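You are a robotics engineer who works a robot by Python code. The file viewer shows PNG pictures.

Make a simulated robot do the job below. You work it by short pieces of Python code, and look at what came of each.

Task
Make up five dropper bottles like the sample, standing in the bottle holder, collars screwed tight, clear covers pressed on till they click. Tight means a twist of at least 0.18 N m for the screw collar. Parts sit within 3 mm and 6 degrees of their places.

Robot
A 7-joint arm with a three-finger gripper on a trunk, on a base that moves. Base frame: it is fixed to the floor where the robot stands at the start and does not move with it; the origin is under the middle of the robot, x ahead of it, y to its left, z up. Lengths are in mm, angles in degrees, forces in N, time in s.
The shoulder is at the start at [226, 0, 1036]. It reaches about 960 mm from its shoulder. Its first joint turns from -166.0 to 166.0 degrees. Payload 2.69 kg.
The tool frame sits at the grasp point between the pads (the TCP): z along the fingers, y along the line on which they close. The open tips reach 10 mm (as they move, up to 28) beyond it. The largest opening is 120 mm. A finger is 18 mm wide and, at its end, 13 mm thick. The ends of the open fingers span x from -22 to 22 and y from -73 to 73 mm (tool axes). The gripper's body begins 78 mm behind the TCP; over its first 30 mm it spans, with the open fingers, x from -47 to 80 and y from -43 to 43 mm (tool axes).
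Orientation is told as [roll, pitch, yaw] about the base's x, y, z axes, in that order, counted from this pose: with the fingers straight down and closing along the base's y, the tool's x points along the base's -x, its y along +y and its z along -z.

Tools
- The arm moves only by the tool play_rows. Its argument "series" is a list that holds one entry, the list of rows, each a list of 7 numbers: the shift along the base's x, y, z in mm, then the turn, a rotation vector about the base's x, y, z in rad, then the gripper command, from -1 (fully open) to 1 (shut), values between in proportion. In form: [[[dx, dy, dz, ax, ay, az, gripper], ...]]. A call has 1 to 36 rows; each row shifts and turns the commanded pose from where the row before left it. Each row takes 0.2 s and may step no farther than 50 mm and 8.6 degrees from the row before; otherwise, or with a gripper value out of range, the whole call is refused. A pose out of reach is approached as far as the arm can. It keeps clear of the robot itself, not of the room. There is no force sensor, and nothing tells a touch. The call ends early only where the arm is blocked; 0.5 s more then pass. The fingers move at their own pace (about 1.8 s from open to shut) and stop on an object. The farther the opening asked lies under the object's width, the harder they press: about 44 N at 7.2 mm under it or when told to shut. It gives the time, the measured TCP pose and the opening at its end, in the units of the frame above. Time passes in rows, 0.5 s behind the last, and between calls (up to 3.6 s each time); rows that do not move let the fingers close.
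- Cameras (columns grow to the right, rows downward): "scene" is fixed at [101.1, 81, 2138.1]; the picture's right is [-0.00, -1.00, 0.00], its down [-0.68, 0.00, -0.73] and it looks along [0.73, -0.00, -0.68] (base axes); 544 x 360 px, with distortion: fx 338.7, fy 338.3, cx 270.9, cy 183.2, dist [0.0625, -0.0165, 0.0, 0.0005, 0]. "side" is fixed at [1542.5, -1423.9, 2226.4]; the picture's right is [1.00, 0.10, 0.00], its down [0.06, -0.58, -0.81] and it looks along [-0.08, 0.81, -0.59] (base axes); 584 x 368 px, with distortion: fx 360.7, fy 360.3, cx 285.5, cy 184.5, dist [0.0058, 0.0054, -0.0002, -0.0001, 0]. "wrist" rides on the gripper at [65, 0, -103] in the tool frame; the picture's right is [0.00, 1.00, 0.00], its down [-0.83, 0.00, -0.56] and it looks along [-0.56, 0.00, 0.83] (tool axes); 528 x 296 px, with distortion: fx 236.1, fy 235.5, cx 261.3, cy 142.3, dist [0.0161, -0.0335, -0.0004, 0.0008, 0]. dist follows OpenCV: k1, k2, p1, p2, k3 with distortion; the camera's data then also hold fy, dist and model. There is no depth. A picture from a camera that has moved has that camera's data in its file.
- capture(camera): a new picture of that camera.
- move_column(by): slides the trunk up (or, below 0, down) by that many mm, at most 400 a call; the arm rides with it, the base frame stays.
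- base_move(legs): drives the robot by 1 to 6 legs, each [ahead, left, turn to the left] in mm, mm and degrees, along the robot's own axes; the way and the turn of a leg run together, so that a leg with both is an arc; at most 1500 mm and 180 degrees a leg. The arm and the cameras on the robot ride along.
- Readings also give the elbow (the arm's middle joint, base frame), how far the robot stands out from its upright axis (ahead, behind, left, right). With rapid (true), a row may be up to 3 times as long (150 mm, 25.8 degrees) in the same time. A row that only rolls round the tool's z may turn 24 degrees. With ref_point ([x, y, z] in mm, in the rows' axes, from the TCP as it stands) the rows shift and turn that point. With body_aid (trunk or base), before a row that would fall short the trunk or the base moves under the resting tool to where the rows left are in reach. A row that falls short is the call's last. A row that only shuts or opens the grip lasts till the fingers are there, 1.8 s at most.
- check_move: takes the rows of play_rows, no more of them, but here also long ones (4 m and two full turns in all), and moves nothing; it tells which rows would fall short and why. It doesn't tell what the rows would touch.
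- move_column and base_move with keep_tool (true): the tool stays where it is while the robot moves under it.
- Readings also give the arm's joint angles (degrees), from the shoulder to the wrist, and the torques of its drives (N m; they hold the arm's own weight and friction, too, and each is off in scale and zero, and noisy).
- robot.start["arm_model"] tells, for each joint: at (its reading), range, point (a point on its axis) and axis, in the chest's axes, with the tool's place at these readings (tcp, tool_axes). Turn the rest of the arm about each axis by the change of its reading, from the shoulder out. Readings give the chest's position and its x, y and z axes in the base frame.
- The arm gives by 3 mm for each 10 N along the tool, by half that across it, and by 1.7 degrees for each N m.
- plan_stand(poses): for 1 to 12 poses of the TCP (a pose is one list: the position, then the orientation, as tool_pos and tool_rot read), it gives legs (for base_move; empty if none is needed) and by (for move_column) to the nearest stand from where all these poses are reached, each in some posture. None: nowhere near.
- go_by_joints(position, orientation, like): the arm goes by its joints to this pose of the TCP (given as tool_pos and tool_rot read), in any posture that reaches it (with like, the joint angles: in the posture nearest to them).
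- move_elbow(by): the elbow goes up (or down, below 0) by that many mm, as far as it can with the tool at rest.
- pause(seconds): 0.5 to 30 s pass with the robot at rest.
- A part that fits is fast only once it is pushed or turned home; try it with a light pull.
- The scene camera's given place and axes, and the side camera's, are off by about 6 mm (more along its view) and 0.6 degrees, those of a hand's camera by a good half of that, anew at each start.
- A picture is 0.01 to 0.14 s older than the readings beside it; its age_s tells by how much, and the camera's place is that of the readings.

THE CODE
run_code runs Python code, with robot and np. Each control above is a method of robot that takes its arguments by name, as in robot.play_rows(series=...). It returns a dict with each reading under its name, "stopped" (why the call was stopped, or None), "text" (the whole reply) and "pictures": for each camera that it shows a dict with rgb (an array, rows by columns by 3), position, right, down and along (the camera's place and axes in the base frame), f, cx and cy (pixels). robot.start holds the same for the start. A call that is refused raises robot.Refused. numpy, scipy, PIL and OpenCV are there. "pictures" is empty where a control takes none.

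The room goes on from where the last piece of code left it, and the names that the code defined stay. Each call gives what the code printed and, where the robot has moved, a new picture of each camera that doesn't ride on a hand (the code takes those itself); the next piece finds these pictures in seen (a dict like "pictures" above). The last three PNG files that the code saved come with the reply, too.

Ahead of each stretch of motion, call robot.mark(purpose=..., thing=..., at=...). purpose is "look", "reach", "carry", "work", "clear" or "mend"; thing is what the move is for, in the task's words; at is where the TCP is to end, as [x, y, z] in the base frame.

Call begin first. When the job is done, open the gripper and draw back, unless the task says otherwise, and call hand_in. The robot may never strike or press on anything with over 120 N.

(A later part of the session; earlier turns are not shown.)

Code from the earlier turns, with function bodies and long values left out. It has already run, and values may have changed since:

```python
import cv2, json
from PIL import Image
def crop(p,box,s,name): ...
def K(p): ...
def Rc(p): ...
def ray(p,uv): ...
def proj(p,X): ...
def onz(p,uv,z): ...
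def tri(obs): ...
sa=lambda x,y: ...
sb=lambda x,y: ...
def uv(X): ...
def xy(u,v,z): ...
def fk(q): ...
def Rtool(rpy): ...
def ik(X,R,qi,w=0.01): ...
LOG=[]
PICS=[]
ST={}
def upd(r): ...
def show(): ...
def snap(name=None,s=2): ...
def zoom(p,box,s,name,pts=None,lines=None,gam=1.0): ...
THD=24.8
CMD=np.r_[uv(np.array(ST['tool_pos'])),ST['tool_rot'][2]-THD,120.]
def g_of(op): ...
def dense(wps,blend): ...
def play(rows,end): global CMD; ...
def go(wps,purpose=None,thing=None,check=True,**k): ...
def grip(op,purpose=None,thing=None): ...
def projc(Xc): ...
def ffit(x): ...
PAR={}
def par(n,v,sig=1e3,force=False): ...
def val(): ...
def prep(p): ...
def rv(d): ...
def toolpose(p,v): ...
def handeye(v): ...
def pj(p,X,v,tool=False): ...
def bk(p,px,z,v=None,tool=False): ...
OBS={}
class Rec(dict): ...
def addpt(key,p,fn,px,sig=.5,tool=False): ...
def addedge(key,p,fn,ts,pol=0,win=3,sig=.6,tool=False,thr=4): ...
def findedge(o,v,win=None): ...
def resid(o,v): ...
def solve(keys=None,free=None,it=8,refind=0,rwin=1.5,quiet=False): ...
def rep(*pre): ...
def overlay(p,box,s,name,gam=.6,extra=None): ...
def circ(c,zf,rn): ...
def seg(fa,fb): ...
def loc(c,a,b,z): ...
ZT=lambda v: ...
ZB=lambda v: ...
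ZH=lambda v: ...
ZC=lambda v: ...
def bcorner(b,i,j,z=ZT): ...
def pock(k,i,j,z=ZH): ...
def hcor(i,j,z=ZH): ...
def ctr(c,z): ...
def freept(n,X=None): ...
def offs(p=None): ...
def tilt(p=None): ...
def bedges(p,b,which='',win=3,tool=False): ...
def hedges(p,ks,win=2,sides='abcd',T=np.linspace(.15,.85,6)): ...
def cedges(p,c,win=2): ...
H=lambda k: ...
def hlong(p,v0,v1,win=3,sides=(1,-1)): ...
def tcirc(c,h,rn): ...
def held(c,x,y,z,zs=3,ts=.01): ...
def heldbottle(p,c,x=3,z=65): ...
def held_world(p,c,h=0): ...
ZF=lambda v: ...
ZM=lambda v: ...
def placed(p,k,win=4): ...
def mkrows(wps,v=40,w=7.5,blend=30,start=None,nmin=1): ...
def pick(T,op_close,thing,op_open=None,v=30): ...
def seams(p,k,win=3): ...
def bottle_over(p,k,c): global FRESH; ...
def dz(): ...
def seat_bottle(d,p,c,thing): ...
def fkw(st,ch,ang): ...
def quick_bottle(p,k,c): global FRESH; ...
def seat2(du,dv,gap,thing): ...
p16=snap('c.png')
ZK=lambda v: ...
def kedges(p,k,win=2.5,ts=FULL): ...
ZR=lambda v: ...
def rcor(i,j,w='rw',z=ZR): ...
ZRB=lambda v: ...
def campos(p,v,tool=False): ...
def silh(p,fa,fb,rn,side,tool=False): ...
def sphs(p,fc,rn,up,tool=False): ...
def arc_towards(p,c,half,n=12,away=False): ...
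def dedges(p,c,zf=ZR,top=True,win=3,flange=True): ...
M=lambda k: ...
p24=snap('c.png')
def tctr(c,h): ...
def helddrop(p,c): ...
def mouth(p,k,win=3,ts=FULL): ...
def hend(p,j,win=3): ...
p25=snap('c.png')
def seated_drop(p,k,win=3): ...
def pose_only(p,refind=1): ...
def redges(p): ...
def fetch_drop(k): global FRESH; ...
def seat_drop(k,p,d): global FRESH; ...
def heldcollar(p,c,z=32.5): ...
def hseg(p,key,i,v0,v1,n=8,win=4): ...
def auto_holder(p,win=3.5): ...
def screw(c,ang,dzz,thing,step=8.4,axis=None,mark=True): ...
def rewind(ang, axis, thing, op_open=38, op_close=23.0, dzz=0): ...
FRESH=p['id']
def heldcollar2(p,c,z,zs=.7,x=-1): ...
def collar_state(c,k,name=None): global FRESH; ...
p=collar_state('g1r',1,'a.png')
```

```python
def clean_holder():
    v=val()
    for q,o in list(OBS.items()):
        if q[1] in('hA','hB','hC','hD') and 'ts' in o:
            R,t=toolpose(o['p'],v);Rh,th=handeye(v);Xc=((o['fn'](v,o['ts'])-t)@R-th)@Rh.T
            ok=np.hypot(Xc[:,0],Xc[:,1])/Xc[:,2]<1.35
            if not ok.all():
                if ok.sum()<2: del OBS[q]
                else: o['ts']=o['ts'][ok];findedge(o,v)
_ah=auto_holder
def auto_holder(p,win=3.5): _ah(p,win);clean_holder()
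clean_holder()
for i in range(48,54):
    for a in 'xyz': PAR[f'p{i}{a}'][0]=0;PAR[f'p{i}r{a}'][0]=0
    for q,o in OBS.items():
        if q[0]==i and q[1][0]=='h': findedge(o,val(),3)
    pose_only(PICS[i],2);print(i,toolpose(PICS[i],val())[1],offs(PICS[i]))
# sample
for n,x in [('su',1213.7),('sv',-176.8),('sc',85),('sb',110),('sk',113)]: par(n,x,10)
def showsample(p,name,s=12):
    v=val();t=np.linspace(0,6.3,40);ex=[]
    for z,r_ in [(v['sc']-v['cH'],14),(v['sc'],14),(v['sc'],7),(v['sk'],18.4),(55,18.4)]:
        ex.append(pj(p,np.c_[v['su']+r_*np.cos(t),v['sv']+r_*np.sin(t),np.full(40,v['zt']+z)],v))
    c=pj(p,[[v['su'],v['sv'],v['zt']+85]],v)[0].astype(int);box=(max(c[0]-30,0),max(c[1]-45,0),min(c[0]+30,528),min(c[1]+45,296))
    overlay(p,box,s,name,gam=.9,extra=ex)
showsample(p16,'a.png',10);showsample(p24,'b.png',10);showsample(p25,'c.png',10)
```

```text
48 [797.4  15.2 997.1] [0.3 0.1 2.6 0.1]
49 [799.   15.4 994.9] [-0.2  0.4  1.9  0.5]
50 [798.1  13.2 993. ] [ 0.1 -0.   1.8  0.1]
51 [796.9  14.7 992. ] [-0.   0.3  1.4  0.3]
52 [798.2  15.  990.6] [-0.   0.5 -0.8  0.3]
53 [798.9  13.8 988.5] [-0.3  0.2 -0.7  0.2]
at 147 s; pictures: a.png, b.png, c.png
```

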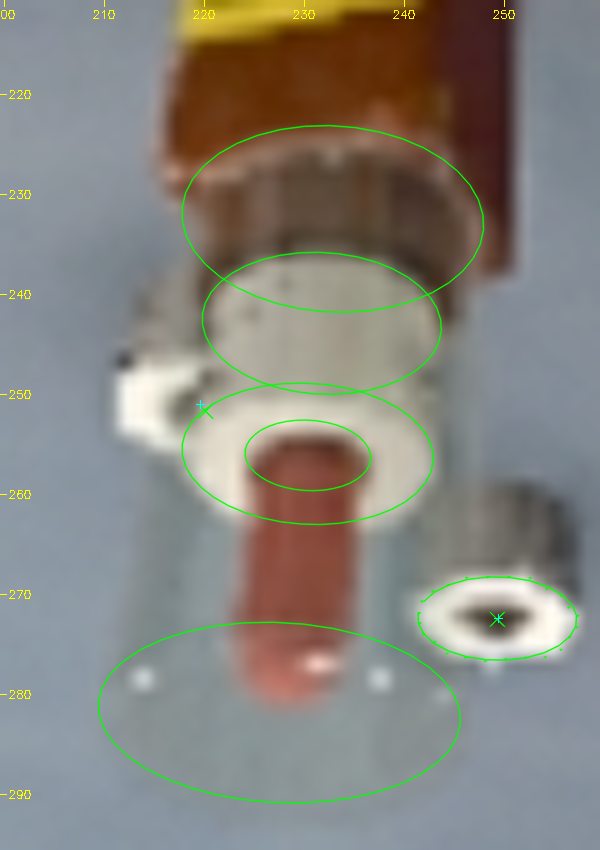

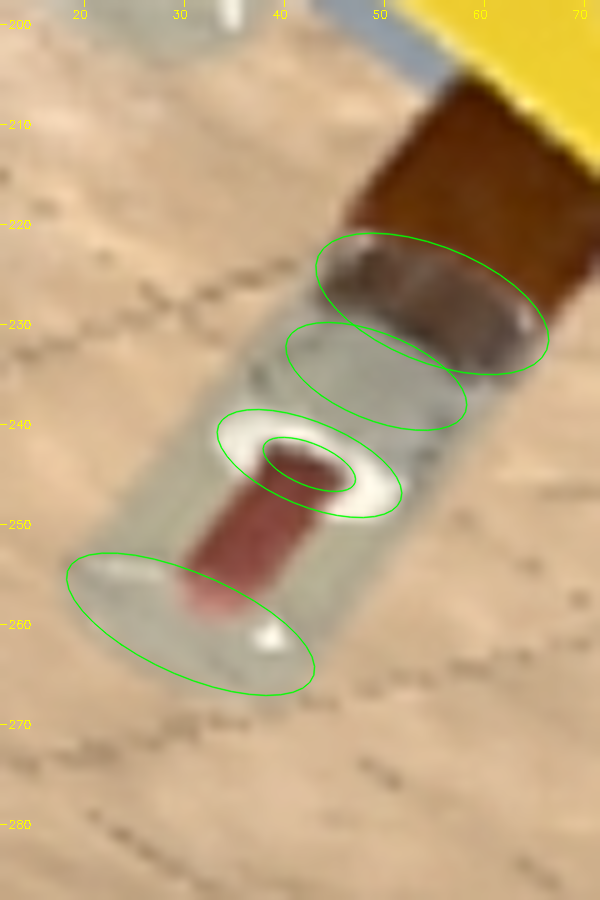

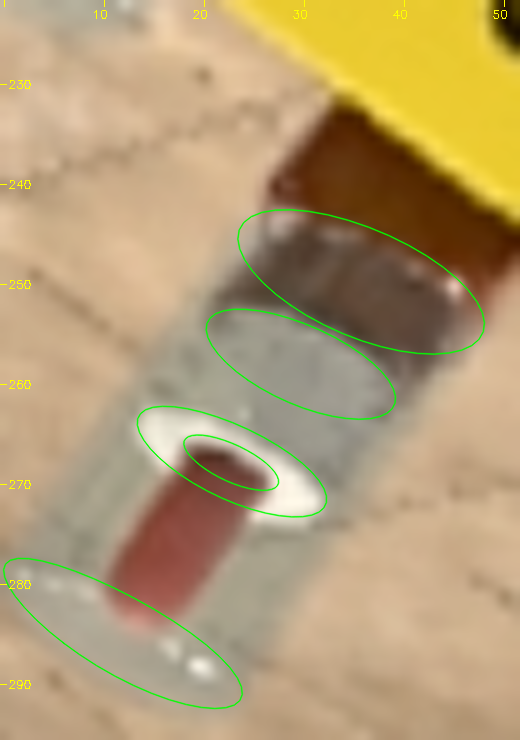

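```python
PAR['sc'][0]=86.3;PAR['sb'][0]=111;PAR['sk'][0]=115
for p in (p16,p24,p25):
    addedge('s_top',p,circ('s',lambda v:v['zt']+v['sc'],'cro'),np.r_[arc_towards(p,'s',1.0,7),arc_towards(p,'s',0,1)+np.array([1.6,1.9,2.2,-1.6,-1.9,-2.2] if p is not p16 else [2.0,2.2,-2.0,-2.2])],pol=-1,win=2,thr=2)
    addedge('s_hole',p,circ('s',lambda v:v['zt']+v['sc'],'cri'),arc_towards(p,'s',1.2,7),pol=1,win=2)
    addedge('s_bot',p,circ('s',lambda v:v['zt']+v['sc']-v['cH'],'cro'),arc_towards(p,'s',.9,7),pol=-1,win=2)
    addedge('s_tp',p,sphs(p,ctr('s',lambda v:v['zt']+v['sb']-v['dbr']),'dbr',(0,0,1)),np.linspace(-1.4,1.4,9),win=2,thr=2)
    for s_ in (1,-1): addedge(f's_s{s_}',p,silh(p,ctr('s',lambda v:v['zt']+95),ctr('s',lambda v:v['zt']+105),'dbr',s_),np.linspace(0,1,4),win=2)
addedge('s_base',p16,lambda v,t:np.c_[v['su']+17.4*np.cos(np.radians(-66))+t*np.cos(np.radians(24)),v['sv']+17.4*np.sin(np.radians(-66))+t*np.sin(np.radians(24)),np.full(len(t),v['zt'])],np.linspace(-8,12,6),win=2)
ks=[q for q in OBS if q[1].startswith('s_')]
solve(ks,free=lambda n:n in('su','sv','sc','sb'),refind=2);rep('su','sv','sc','sb','dH','bH','cH')
for i,c in [(48,'g1'),(49,'g1'),(50,'g1'),(51,'g1'),(52,'g1r'),(53,'g1r')]:
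    p=PICS[i];cc=f'q{i}';heldcollar2(p,cc,PAR[c+'z'][0]-1,2)
    par(cc+'bx',0,.6,True);par(cc+'by',0,.6,True);par(cc+'bh',34+(i-48)*.9,5,True)
    fc=(lambda cc:lambda v:[v[cc+'x']+v[cc+'bx'],v[cc+'y']+v[cc+'by'],v[cc+'z']-v[cc+'bh']+v['dbr']])(cc)
    addedge(cc+'tp',p,sphs(p,fc,'dbr',(0,0,-1),True),np.linspace(-1.5,1.5,13),win=4,tool=True)
    solve([q for q in OBS if q[0]==i and q[1].startswith(cc)],free=lambda n:n.startswith(cc),refind=2,quiet=True);v=val()
    print(i,'in tool',np.array([v[cc+a] for a in 'xyz']),'world',held_world(p,cc)-M(1),'bulb out',round(v[cc+'bh']-v['cH'],1),round(v[cc+'bx'],1),round(v[cc+'by'],1))
W=np.hstack([cv2.resize(PICS[i]['rgb'][50:170,228:303],None,fx=3.4,fy=3.4,interpolation=cv2.INTER_CUBIC) for i in (49,50,51,52,53)]);Image.fromarray(W).save('a.png')
```

```text
bad {(24, 's_bot'): 0.97, (25, 's_bot'): 0.88}
bH=80.60(0.26)  cH=16.10(0.26)  dH=29.86(0.12)  su=1213.25(0.16)  sv=-176.84(0.15)  sc=85.96(0.14)  sb=109.97(0.26)
48 in tool [-0.9  0.2 32.6] world [ 0.2  0.4 -3.5] bulb out 16.3 -0.1 -0.2
49 in tool [-0.7  0.2 31.7] world [ 0.4  0.7 -4.8] bulb out 18.3 -0.1 0.0
50 in tool [-0.6  0.2 30.8] world [ 0.2 -0.4 -5.8] bulb out 18.5 -0.2 0.3
51 in tool [-1.3  0.1 31.8] world [ 0.3  0.4 -7.7] bulb out 19.5 0.0 0.1
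52 in tool [-0.6 -0.1 28.3] world [ 0.6  0.2 -5.6] bulb out 19.5 0.1 -0.2
53 in tool [-0.7 -0.1 28.2] world [ 0.5  0.2 -7.7] bulb out 21.7 -0.0 0.6
at 147 s; pictures: a.png
```

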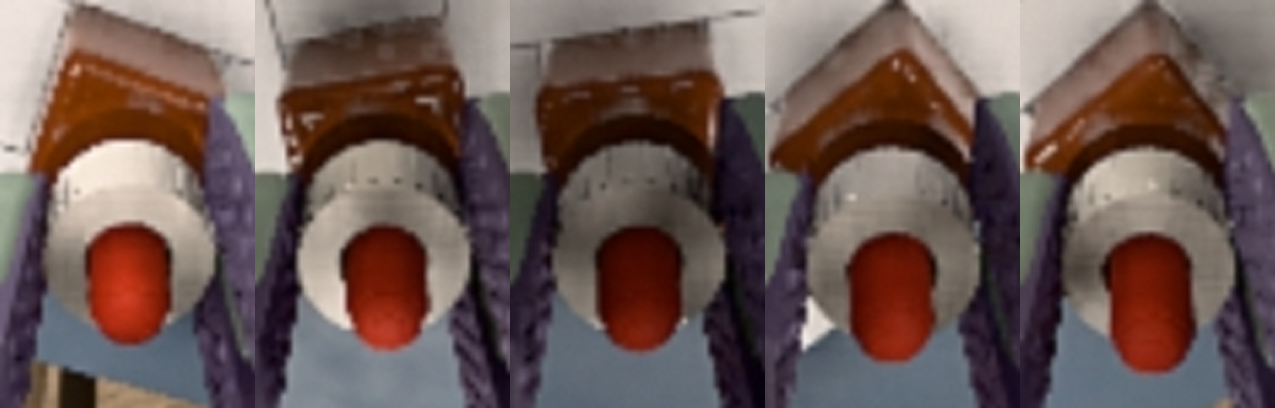

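```python
def cstate(c,k,name=None):
    global FRESH
    p=snap();prep(p);FRESH=i=p['id'];auto_holder(p);pose_only(p,2);cc=f'q{i}';v=val()
    heldcollar2(p,cc,v[c+'z'],2,v[c+'x']);v=val()
    est=30-(held_world(p,cc)[2]-M(k)[2])
    par(cc+'bx',0,.6,True);par(cc+'by',0,.6,True);par(cc+'bh',est,5,True)
    addedge(cc+'tp',p,sphs(p,lambda v:[v[cc+'x']+v[cc+'bx'],v[cc+'y']+v[cc+'by'],v[cc+'z']-v[cc+'bh']+v['dbr']],'dbr',(0,0,-1),True),np.linspace(-1.5,1.5,13),win=4,tool=True)
    solve([q for q in OBS if q[0]==i and q[1].startswith(cc)],free=lambda n:n.startswith(cc),refind=2,quiet=True);v=val()
    print('  in tool',np.array([v[cc+a] for a in 'xyz']),'collar-neck',held_world(p,cc)-M(k),'BULB OUT',round(v[cc+'bh']-v['cH'],1),'offs',offs(p),'J7',ST['joint angles'][6],'T7',ST['joint torques'][6])
    if name: overlay(p,(190,30,340,180),5,name,gam=.8)
    return p,cc
screw('q53',151,-1.5,'first collar',axis=M(1)+[.3,.2,0])
p,cc=cstate('q53',1,'a.png')
```

```text
t 150.9 stop None pos [718.9 348.7 987. ] uv [798.9  15.  987. ] rot [-0.1, -0.1, 12.1] open 25.9 
  q [-108.7, 99.8, 62.3, 127.4, 64.6, 105.1, 168.6] tq [-1.09, 10.82, -6.05, -3.88, -0.12, 0.55, 0.1] elbow [ 471.9  125.1 1114.5]
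  cmd [797.7  14.7 987.7 -13.   23. ] meas-cmd [ 1.2  0.3 -0.7] 0.3 rows 18
pic 54 [ 654.7  333.7 1089.5]
  in tool [-1.1 -0.1 29.1] collar-neck [  0.5   0.  -10. ] BULB OUT 22.6 offs [-0.3 -0.1 -0.6  0.3] J7 168.6 T7 0.1
at 151 s; pictures: scene, side, a.png
```

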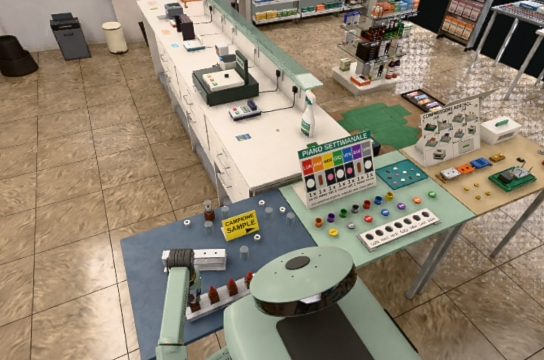

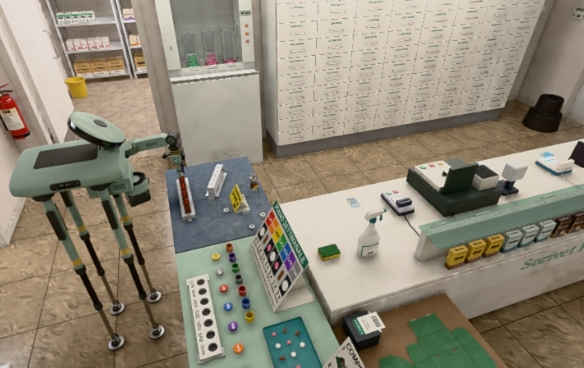

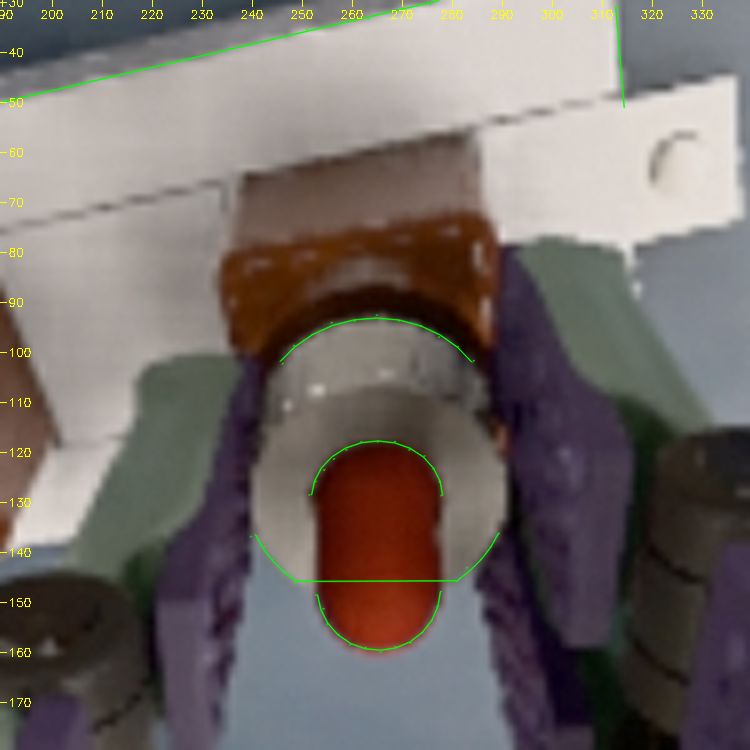

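```python
rewind(325,M(1)[:2]+[-.5,.7],'first collar',dzz=1.5)
p,cc=cstate(cc,1)
screw(cc,110,-1.1,'first collar',axis=M(1)+[.3,.2,0])
p,cc=cstate(cc,1,'a.png')
```

```text
t 155.8 stop None pos [718.6 348.9 986.8] uv [798.7  15.3 986.8] rot [0.1, -0.1, -22.9] open 26.2 
  q [-113.6, 109.4, 66.3, 127.5, 60.3, 95.5, -151.4] tq [-1.16, 10.37, -7.15, -4.79, -0.09, -0.05, 0.03] elbow [ 447.8  101.2 1170. ]
  cmd [797.5  14.9 989.2 312.   23. ] meas-cmd [ 1.2  0.4 -2.4] 0.3 rows 20
pic 55 [ 657.4  372.3 1089.2]
  in tool [-1.6 -0.3 28.6] collar-neck [ 1.5 -1.2 -9.4] BULB OUT 23.2 offs [ 1.  -0.5 -2.1  0.2] J7 -151.4 T7 0.03
t 159.1 stop None pos [720.  350.1 987.1] uv [800.4  15.8 987.1] rot [0.0, -0.1, -133.2] open 26.2 
  q [-111.4, 105.9, 65.3, 127.0, 62.1, 99.0, -43.0] tq [-0.86, 10.58, -7.4, -5.21, -0.11, 0.15, 0.1] elbow [ 461.5  112.7 1151.1]
  cmd [799.8  14.8 988.1 202.   23. ] meas-cmd [ 0.6  1.  -1. ] 0.0 rows 14
pic 56 [ 763.5  396.5 1088.6]
  in tool [-1.4 -0.3 28.2] collar-neck [ 0.4  0.6 -9.3] BULB OUT 24.8 offs [-0.   0.4 -1.2 -0.1] J7 -43.0 T7 0.1
at 159 s; pictures: scene, side, a.png
```

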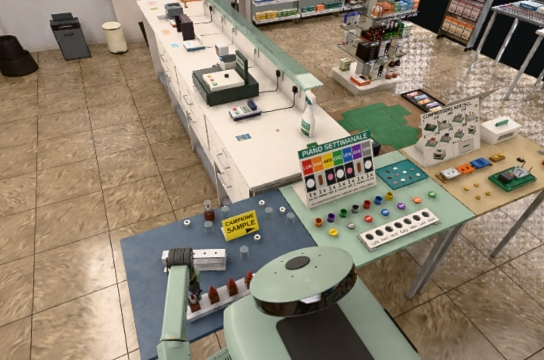

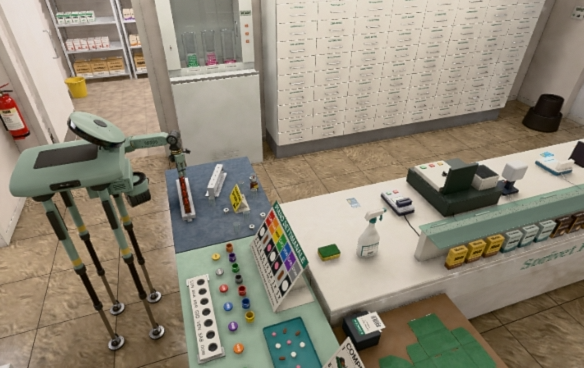

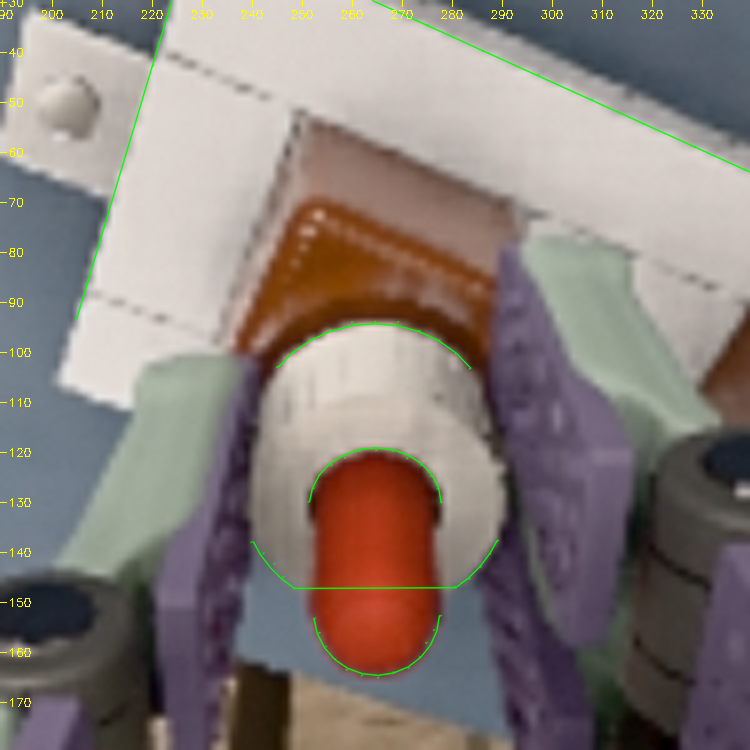

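```python
screw(cc,60,-1.8,'first collar')
p,cc=cstate(cc,1,'a.png')
```

```text
t 161.1 stop None pos [720.9 347.3 985.2] uv [800.1  12.9 985.2] rot [-0.3, 0.1, 166.9] open 26.2 
  q [-111.2, 105.2, 64.9, 127.6, 62.5, 99.3, 16.2] tq [-1.27, 10.48, -7.17, -4.33, -0.52, 0.06, 0.0] elbow [ 458.1  115.4 1144.1]
  cmd [799.3  13.5 986.3 142.   23. ] meas-cmd [ 0.7 -0.6 -1.1] 0.1 rows 8
pic 57 [ 783.5  333.7 1087. ]
  in tool [-1.3 -0.3 28.2] collar-neck [  0.6   0.3 -10.9] BULB OUT 25.3 offs [ 0.1  0.  -1.1 -0.1] J7 16.2 T7 0.0
at 161 s; pictures: scene, side, a.png
```

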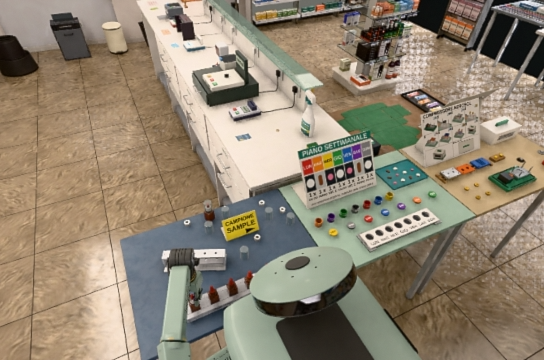

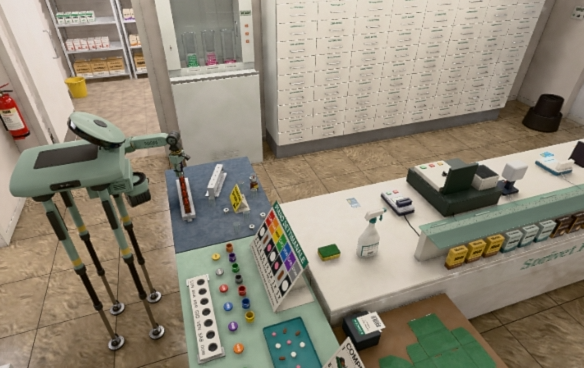

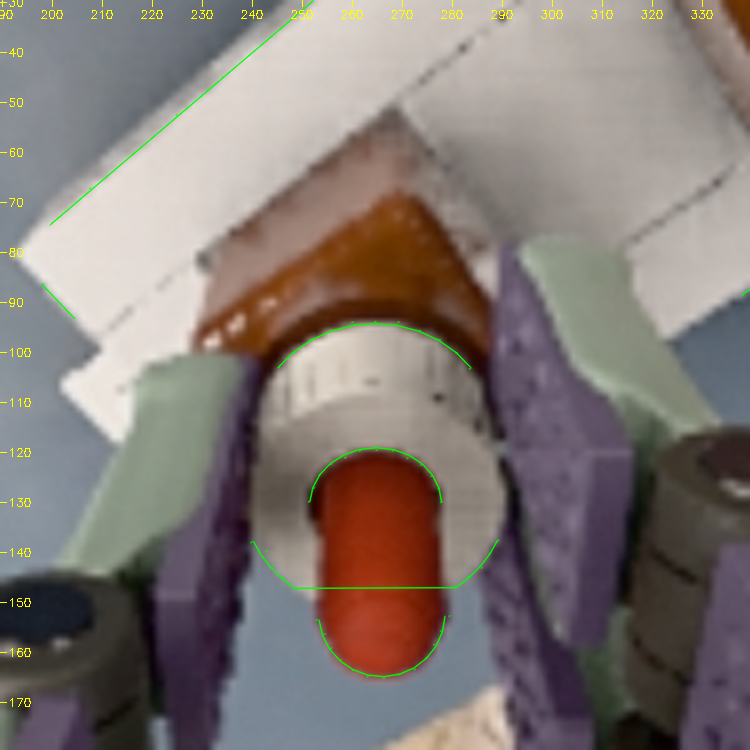

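```python
screw(cc,60,-1.0,'first collar')
p,cc=cstate(cc,1,'a.png')
```

```text
t 163.0 stop None pos [719.1 346.  983.2] uv [797.9  12.5 983.2] rot [-0.5, -0.2, 107.0] open 26.2 
  q [-111.3, 104.0, 64.4, 128.1, 63.1, 100.0, 75.7] tq [-1.68, 10.72, -6.86, -4.53, -0.2, 0.57, 0.06] elbow [ 457.3  116.8 1139. ]
  cmd [798.   13.2 985.3  82.   23. ] meas-cmd [-0.1 -0.7 -2.1] 0.2 rows 8
pic 58 [ 736.8  282.9 1087.7]
  in tool [-1.2 -0.2 27.9] collar-neck [ -0.4  -0.9 -10.8] BULB OUT 25.1 offs [-1.  -1.1 -0.3  0.1] J7 75.7 T7 0.06
at 163 s; pictures: scene, side, a.png
```

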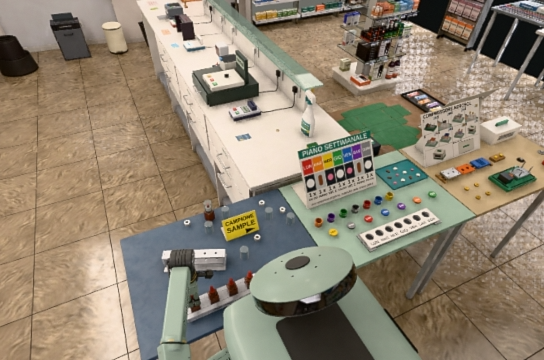

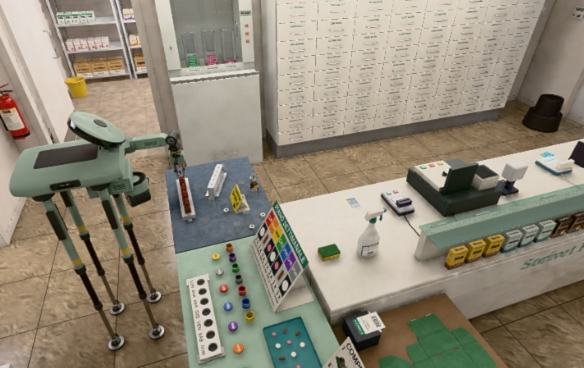

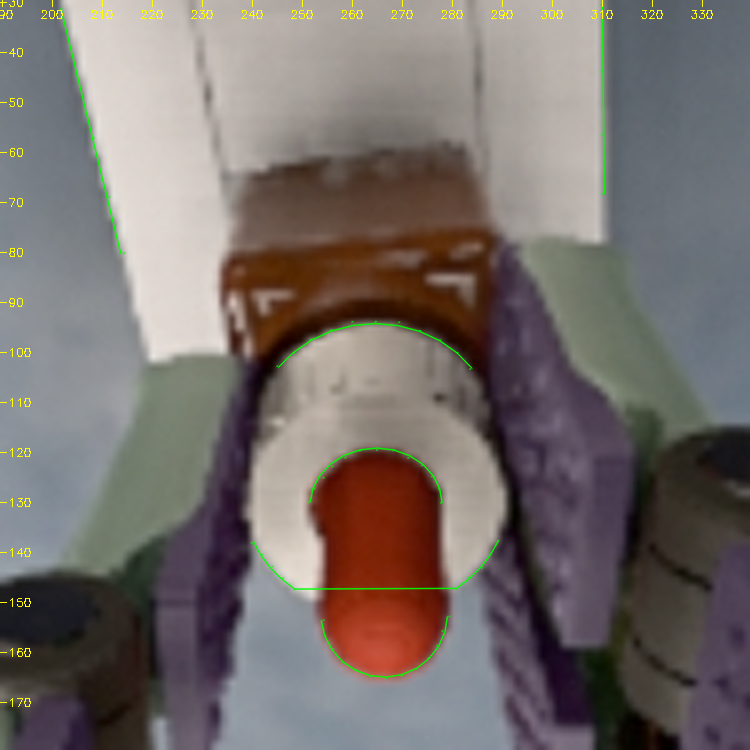

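```python
screw(cc,45,-.6,'first collar')
p,cc=cstate(cc,1)
if ST['joint torques'][6]<.25:
    screw(cc,47,-.5,'first collar')
    p,cc=cstate(cc,1)
W=np.hstack([cv2.resize(PICS[i]['rgb'][60:175,230:300],None,fx=4,fy=4,interpolation=cv2.INTER_CUBIC) for i in range(56,len(PICS))]);Image.fromarray(W).save('a.png')
```

```text
t 164.6 stop None pos [718.8 346.4 983. ] uv [797.8  13.  983. ] rot [-0.3, -0.2, 62.0] open 25.9 
  q [-111.4, 104.2, 64.7, 128.0, 63.0, 99.7, 121.0] tq [-2.11, 11.04, -7.1, -3.92, -0.19, 0.7, 0.19] elbow [ 459.4  115.3 1142.9]
  cmd [797.3  13.8 984.7  37.   23. ] meas-cmd [ 0.5 -0.9 -1.7] 0.2 rows 6
pic 59 [ 687.5  290.1 1086. ]
  in tool [-0.2  0.4 28.2] collar-neck [ -0.5  -0.4 -12.2] BULB OUT 24.6 offs [ 0.  -0.4 -0.8  0.1] J7 121.0 T7 0.19
t 166.1 stop None pos [717.2 347.  983.8] uv [796.6  14.2 983.8] rot [0.2, -0.2, 15.7] open 26.6 
  q [-108.8, 99.0, 62.3, 128.0, 65.3, 105.3, 164.7] tq [-0.91, 10.82, -6.41, -2.96, -0.35, 0.48, 0.41] elbow [ 471.4  124.1 1108.6]
  cmd [797.   13.9 984.2 -10.   23. ] meas-cmd [-0.4  0.3 -0.4] 0.9 rows 6
pic 60 [ 655.   328.4 1085.4]
  in tool [-1.5 -0.3 28.2] collar-neck [ -0.3  -0.3 -12.5] BULB OUT 24.9 offs [-0.9  0.4 -0.6  0.8] J7 164.7 T7 0.41
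at 166 s; pictures: scene, side, a.png
```

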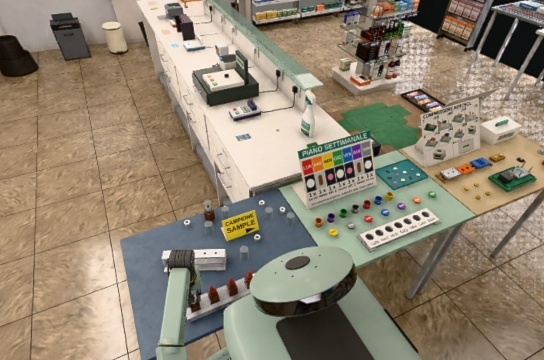

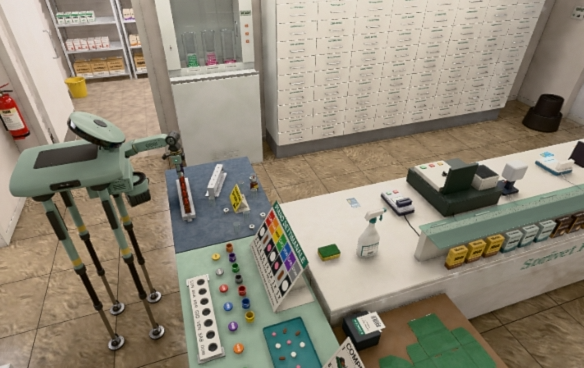

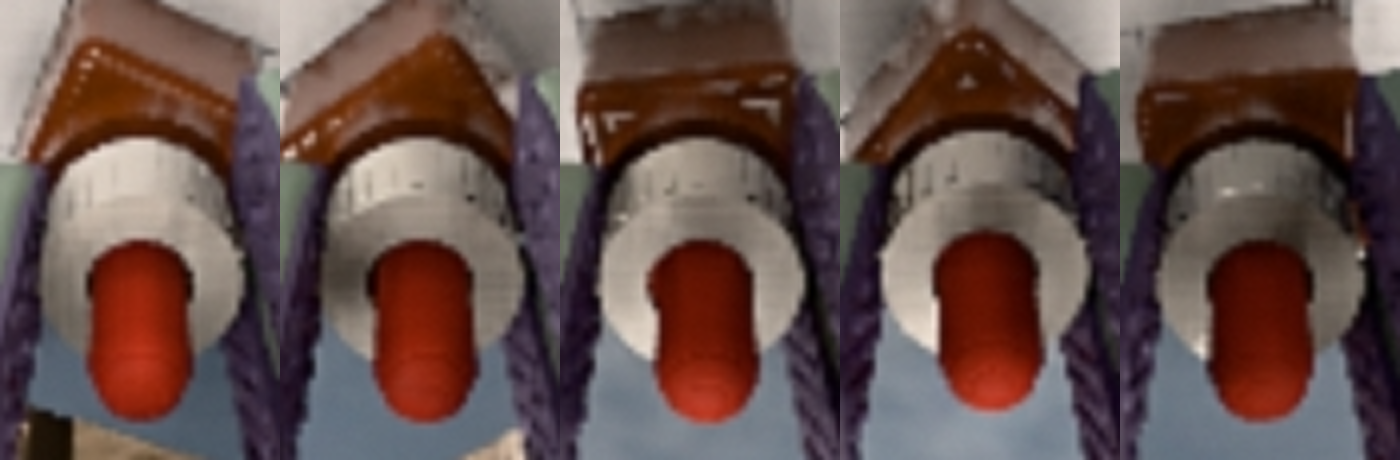

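```python
ORD={1:'first',2:'second',3:'third',4:'fourth',5:'fifth'}
def release(op,thing):
    return grip(op,'clear',thing)
def over_collar(k,via,yaw,zhi=995):
    global FRESH
    v=val();c=f'c{k}'
    go([(CMD[0],CMD[1],1048,CMD[3]+12)]+via+[(v[c+'u'],v[c+'v'],zhi,yaw-6),(v[c+'u'],v[c+'v'],955,yaw)],'reach',ORD[k]+' collar',blend=[10]+[40]*len(via)+[20],v=42,w=8.4)
    p=snap('c.png');prep(p);FRESH=p['id']
    addedge(c+'ro',p,circ(c,ZC,'cro'),arc_towards(p,c,2.1,18,away=True),pol=-1,win=4);addedge(c+'ri',p,circ(c,ZC,'cri'),arc_towards(p,c,1.8),pol=1,win=4)
    solve([q for q in OBS if q[1].startswith(c)],free=lambda n:n in(c+'u',c+'v') or n in [f"p{p['id']}{a}" for a in 'xyz'],refind=0,quiet=True)
    pose_only(p,2);rep(c+'u',c+'v');o=offs(p);print('offs',o);overlay(p,(215,45,315,135),5,'b.png',gam=1);return p
release(42,'first collar')
p=snap('a.png')
p=over_collar(2,[(1090,-40,1040,110)],160)
```

```text
t 166.8 stop None pos [717.  345.7 983.7] uv [795.9  13.1 983.7] rot [-0.1, -0.1, 15.0] open 41.6 
  q [-108.8, 98.8, 62.4, 128.1, 65.3, 105.3, 165.2] tq [-0.9, 11.58, -7.08, -4.55, -0.08, 0.02, 0.09] elbow [ 470.4  127.2 1108.2]
  cmd [797.   13.9 984.2 -10.   42. ] meas-cmd [-1.1 -0.8 -0.5] 0.2 rows 1
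pic 61 [ 653.3  329.2 1085. ]
t 171.9 stop None pos [1142.3  452.1  953.7] uv [1226.6  -68.7  953.7] rot [-0.1, -0.2, -174.7] open 41.6 
  q [-31.1, 106.9, 100.6, 38.0, 71.5, 97.2, 13.5] tq [-0.86, 22.94, -4.8, -3.4, -0.11, 0.05, 0.09] elbow [ 865.7  -65.9 1133.3]
  cmd [1226.   -69.7  955.   160.    42. ] meas-cmd [ 0.6  0.9 -1.3] 0.5 rows 23
pic 62 [1206.4  458.9 1056.6]
c2u=1225.96(0.05)  c2v=-69.64(0.05)
offs [ 0.8  0.5 -0.7  0.5]
at 172 s; pictures: scene, side, a.png, c.png, b.png
```

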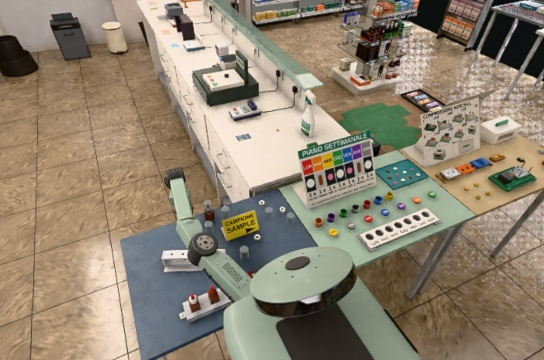

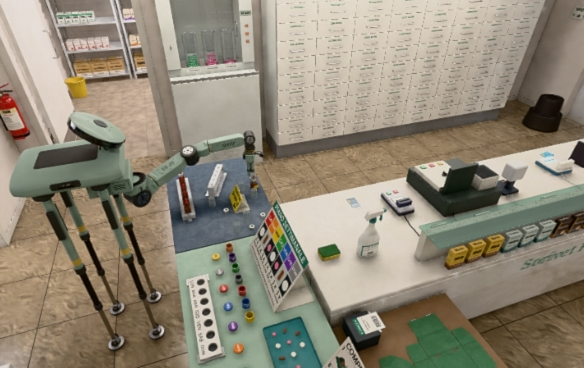

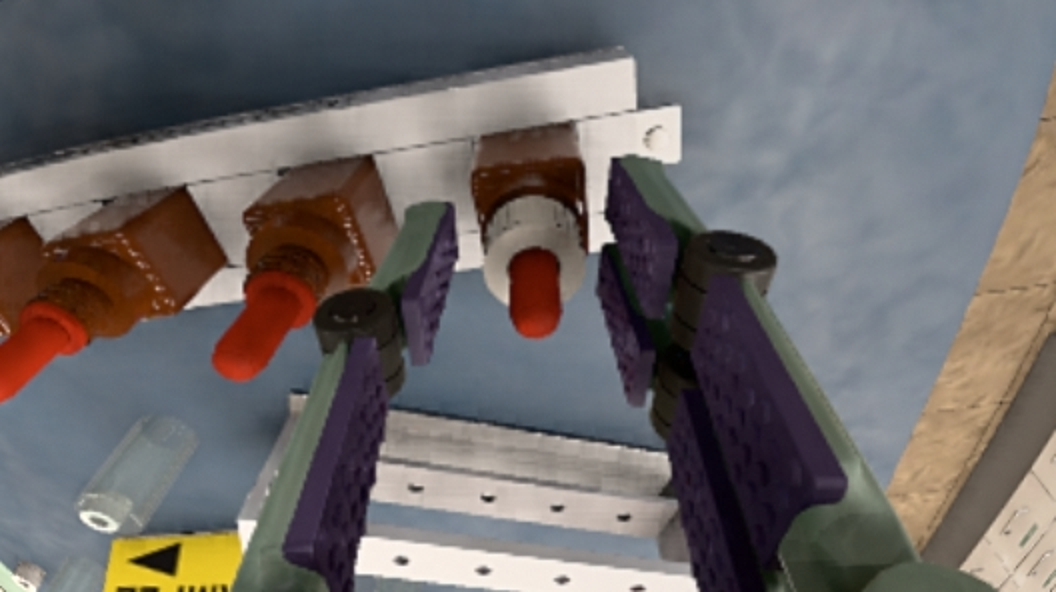

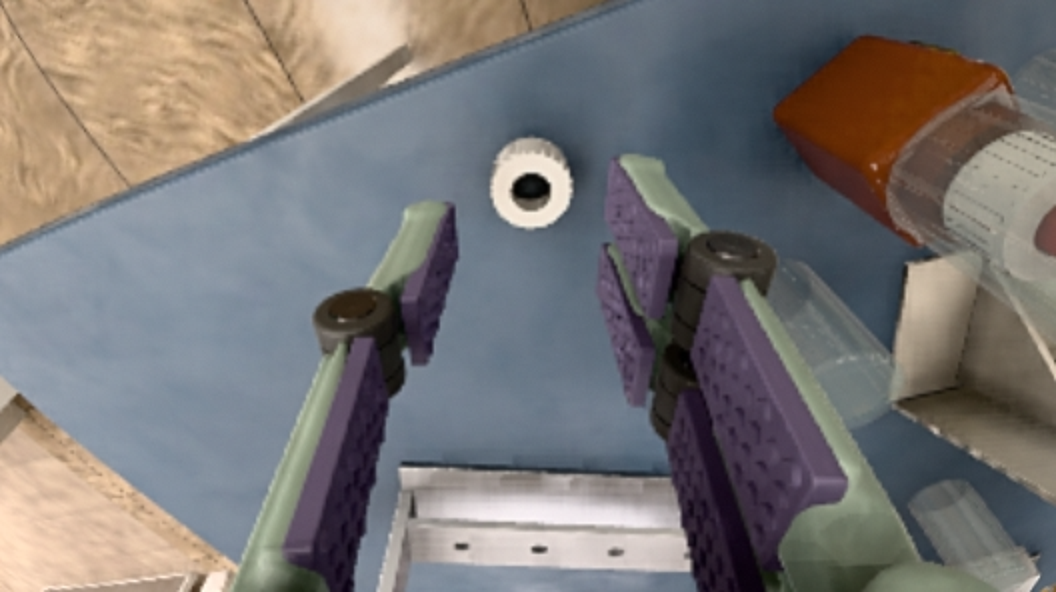

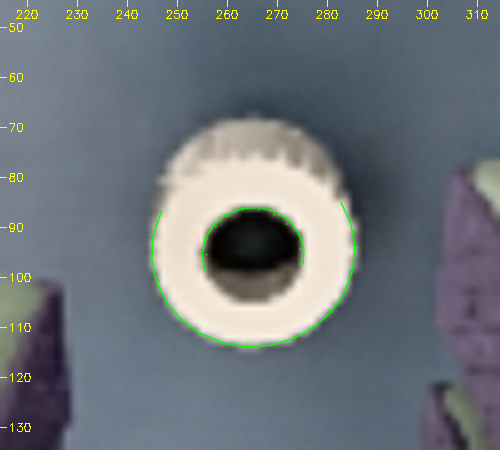

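```python
def ecc(g,y):
    y=np.radians(y);return -g[0]*np.array([np.cos(y),np.sin(y)])+g[1]*np.array([-np.sin(y),np.cos(y)])
Y0={1:320,2:305,3:289,4:273,5:260}
def fetch_collar(k,p,via,bottle=None):
    global FRESH
    b=bottle or k;v=val();c=f'c{k}';o=offs(p);th=ORD[b]+' collar';T=np.array([v[c+'u'],v[c+'v']])-ecc((-1,0),CMD[3])-.5*o[:2]
    pick(np.array([T[0],T[1],914.0,CMD[3]]),23.2,th,v=22)
    assert 24.5<ST['opening']<28.5
    q=snap();g=f'g{b}';heldcollar(q,g);solve([x for x in OBS if x[0]==q['id']],free=lambda n:n.startswith(g),refind=2,quiet=True);rep(g+'*');v=val()
    A=M(b)[:2]-ecc((v[g+'x'],v[g+'y']),Y0[b]);zt=M(b)[2]+v[g+'z']
    go([(CMD[0],CMD[1],1015,CMD[3]+8)]+via+[(A[0],A[1],1056,Y0[b]-6),(A[0],A[1],zt+37,Y0[b])],'carry',th,blend=[30]+[40]*len(via)+[14],v=42,w=8.4)
    q=snap('c.png');prep(q);FRESH=q['id'];auto_holder(q);pose_only(q,2)
    heldcollar(q,g+'b');solve([x for x in OBS if x[0]==q['id']],free=lambda n:n.startswith(g+'b'),refind=2,quiet=True);rep(g+'b*');v=val()
    d=M(b)-held_world(q,g);print('need',d,'offs',offs(q),'J7',ST['joint angles'][6])
    ex=[pj(q,circ(f'm{b}',ZM,'bro')(v,np.linspace(0,6.3,30)),v)]+[pj(q,[loc('h',i*17.6+M(b)[0]-H(b)[0],(3-b)*75+j*17.6+M(b)[1]-H(b)[1],lambda v:ZF(v)+53)(v) for i,j in [(1,1),(1,-1),(-1,-1),(-1,1),(1,1)]],v)]
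    overlay(q,(200,10,330,155),6,'b.png',gam=.8,extra=ex)
    return q,d
p,d=fetch_collar(2,p,[(1090,-55,1050,215)])
```

```text
t 173.8 stop None pos [1141.4  450.1  913.1] uv [1224.9  -70.2  913.1] rot [-0.2, -0.1, -174.9] open 26.2 
  q [-33.8, 104.5, 101.0, 44.3, 72.3, 93.1, 10.6] tq [-1.13, 22.85, -5.68, -3.59, -0.11, -0.01, 0.07] elbow [ 866.3  -48.7 1118.9]
  cmd [1226.5  -70.2  914.   160.    23.2] meas-cmd [-1.6  0.  -0.9] 0.3 rows 6
pic 63 [1205.7  455.9 1015.6]
g2x=-0.15(0.27)  g2y=0.19(0.14)  g2z=33.38(0.53)  g2sx=-0.02(0.01)  g2sy=0.00(0.01)  g2a=0.00(0.00)
t 178.4 stop None pos [ 751.6  279.8 1035.5] uv [ 799.6  -61.3 1035.5] rot [-0.1, 0.0, -30.1] open 26.2 
  q [-106.2, 111.2, 55.7, 129.3, 51.3, 100.2, -158.1] tq [-1.04, 9.76, -5.94, -6.28, -0.06, 0.07, 0.01] elbow [ 491.8  105.1 1184.5]
  cmd [ 798.4  -60.3 1038.3  305.    23.2] meas-cmd [ 1.2 -1.  -2.8] 0.1 rows 21
pic 64 [ 695.4  313.3 1137.3]
g2bx=0.08(0.28)  g2by=0.21(0.14)  g2bz=32.96(0.55)  g2bsx=-0.01(0.01)  g2bsy=0.00(0.01)  g2ba=0.00(0.00)
need [ -1.3   0.7 -33.9] offs [ 1.4 -0.5 -3.1  0.1] J7 -158.1
at 178 s; pictures: scene, side, c.png, b.png
```

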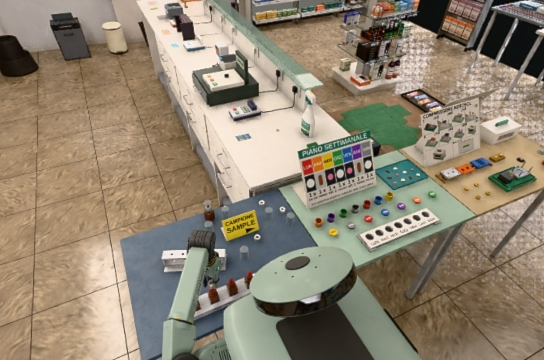

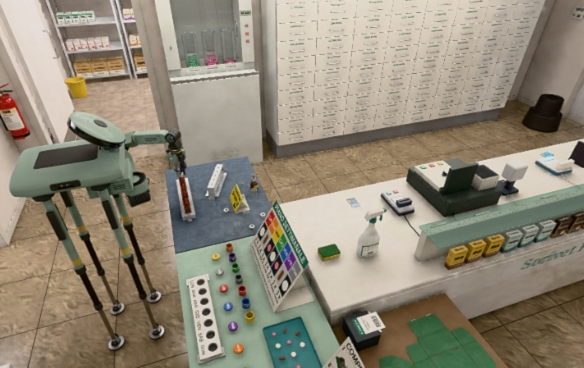

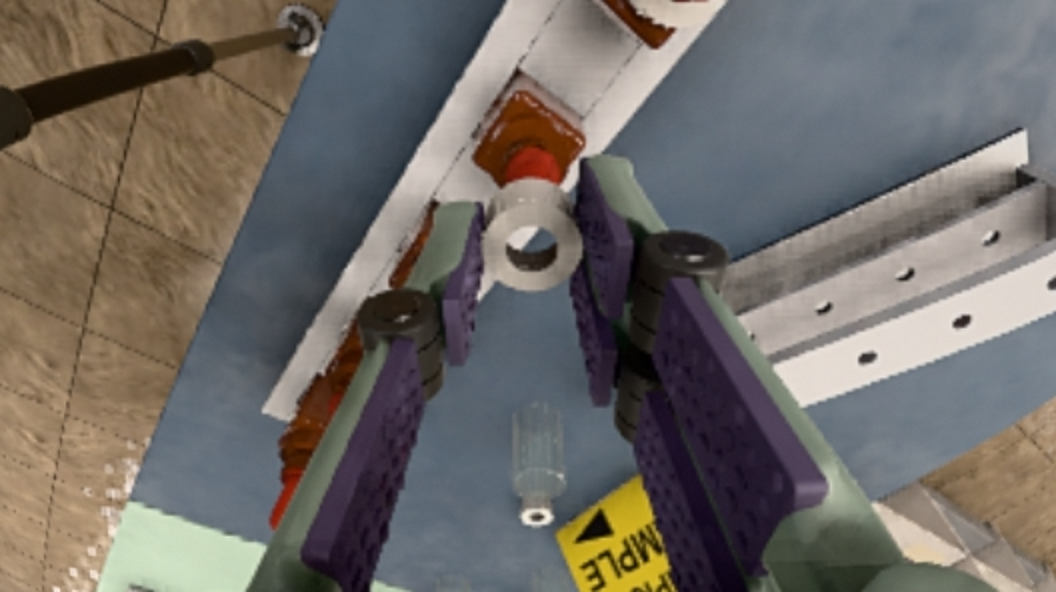

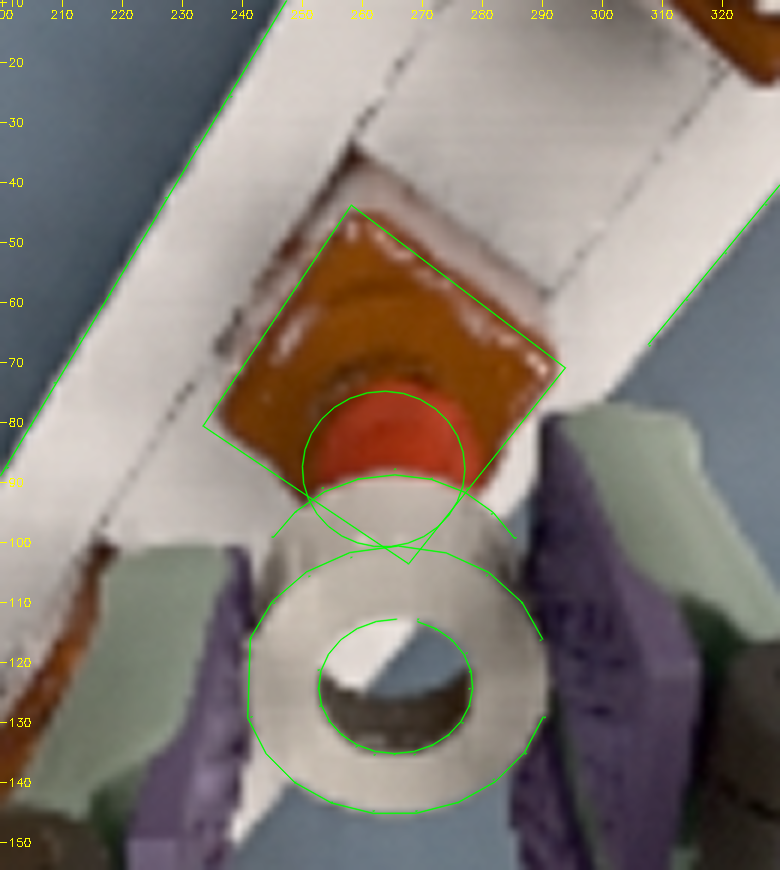

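```python
def set_collar(b,p,d):
    g=f'g{b}';th=ORD[b]+' collar';o=offs(p);du,dv=d[:2]+.45*o[:2];zm=M(b)[2]+PAR[g+'z'][0]   # TCP height with the collar's rim at the mouth
    go([(CMD[0]+du,CMD[1]+dv,CMD[2]-4),(CMD[0]+du,CMD[1]+dv,zm+6.5)],'carry',th,blend=2,v=10)
    q=snap();prep(q);auto_holder(q);pose_only(q,2);e=M(b)-held_world(q,g);o=offs(q);print('need',e,'offs',o)
    overlay(q,(190,30,340,180),5,'b.png',gam=.8)
    if dz()>3: print('caught on the bulb?');return None
    du,dv=e[:2]+.25*o[:2]
    go([(CMD[0]+du,CMD[1]+dv,CMD[2]-2.5),(CMD[0]+du,CMD[1]+dv,zm-6)],blend=1.2,v=6)
    return cstate(g,b,'a.png')
p,cc=set_collar(2,p,d)
```

```text
t 179.7 stop None pos [ 750.1  282.3 1005.3] uv [ 799.3  -58.4 1005.3] rot [-0.2, 0.0, -30.2] open 26.2 
  q [-106.9, 109.3, 59.0, 132.4, 54.4, 97.8, -158.0] tq [-1.34, 9.22, -5.96, -5.56, 0.01, -0.05, 0.04] elbow [ 487.1  109.3 1172.7]
  cmd [ 797.7  -59.8 1007.8  305.    23.2] meas-cmd [ 1.7  1.5 -2.5] 0.0 rows 5
pic 65 [ 691.9  315.2 1108.5]
need [ 0.  -2.1 -5. ] offs [ 0.7  1.8 -1.5 -0. ]
t 180.7 stop None pos [750.5 278.9 996.3] uv [798.3 -61.6 996.3] rot [0.0, -0.3, -30.1] open 26.2 
  q [-106.9, 108.9, 60.0, 133.7, 55.5, 96.6, -158.6] tq [-1.69, 8.28, -4.21, -3.37, -0.56, 0.2, 0.04] elbow [ 482.9  113.3 1168. ]
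  cmd [797.9 -61.5 995.3 305.   23.2] meas-cmd [ 0.4 -0.1  1. ] 0.1 rows 4
pic 66 [ 694.1  310.8 1099.4]
  in tool [ 0.2  0.3 32.7] collar-neck [ 0.1 -1.1 -4.1] BULB OUT 15.4 offs [ 0.6 -0.1  1.2  0. ] J7 -158.6 T7 0.04
at 181 s; pictures: scene, side, b.png, a.png
```

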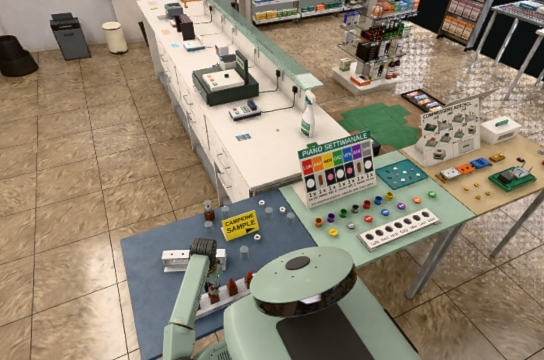

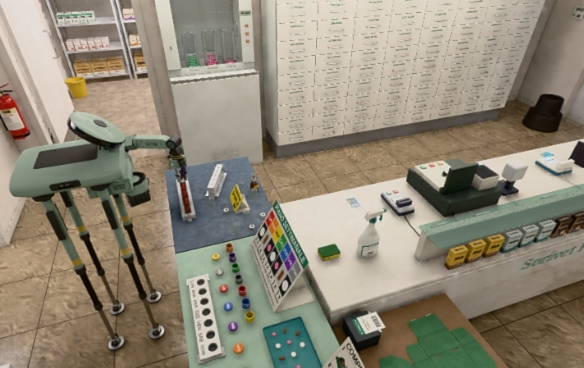

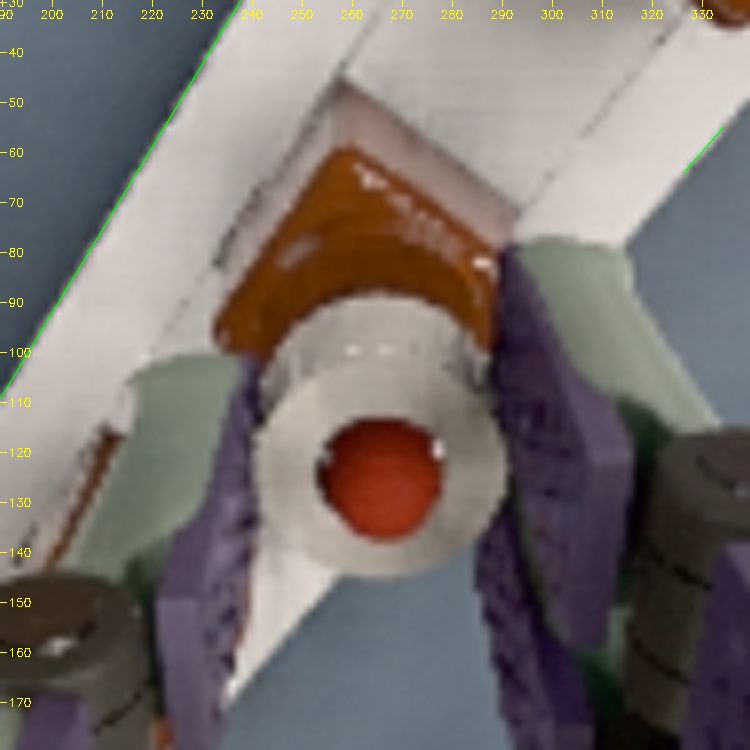

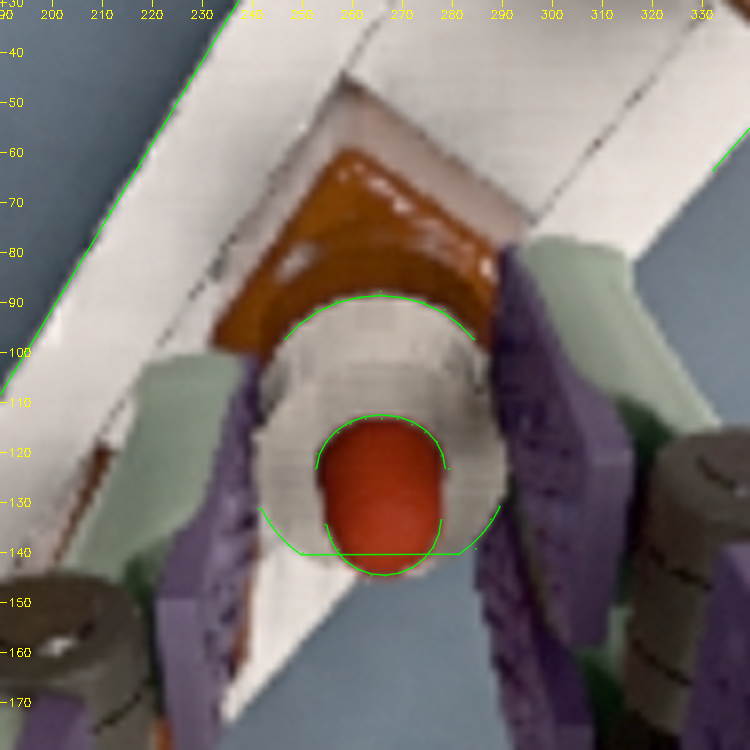

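```python
def stroke(b,cc,dzz,ang=None):
    th=ORD[b]+' collar';ang=ang or 167-ST['joint angles'][6]+2.0
    screw(cc,ang,dzz*ang/330,th,step=8.5,axis=M(b)+[.1,0,0]);p,cc=cstate(cc,b,'a.png');TURN[b]=TURN.get(b,0)+ang;print('  TURN',TURN[b]);return cc
TURN={}
def play(rows,end):
    global CMD
    n=int(np.ceil(len(rows)/36));m=int(np.ceil(len(rows)/n))
    for i in range(0,len(rows),m):
        r=upd(robot.play_rows(series=[rows[i:i+m]]));LOG[-1]['cmd']=None
        if r['stopped']: print('STOPPED',r['text']);raise RuntimeError('stopped')
    CMD=np.array(end,float); ST['cmd']=CMD.copy(); LOG[-1]['cmd']=CMD.copy()
    X=np.array(ST['tool_pos'])
    print('t',ST['time'],'cmd',CMD,'m-c',uv(X)-CMD[:3],'yaw lag',round((ST['tool_rot'][2]-THD-CMD[3]+180)%360-180,2),'tilt',ST['tool_rot'][:2],'open',ST['opening'],'J7',ST['joint angles'][6],'tq',ST['joint torques'][1:],'elbow z',ST['elbow'][2],'rows',len(rows))
    return r
cc=stroke(2,cc,-3.3)
```

```text
t 189.5 cmd [798.8 -60.7 992.  -22.6  23.2] m-c [-0.5  0.3 -0.3] yaw lag 0.6 tilt [-0.3, -0.2] open 26.2 J7 162.1 tq [9.11, -4.0, -4.26, 0.36, -0.27, 0.07] elbow z 1111.0 rows 39
pic 67 [ 685.8  275.8 1094.5]
  in tool [ 0.4  0.3 30.9] collar-neck [ 0.2 -0.2 -6.6] BULB OUT 19.3 offs [ 0.2 -0.2  0.2  0.5] J7 162.1 T7 0.07
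  TURN 327.6
at 189 s; pictures: scene, side, a.png
```

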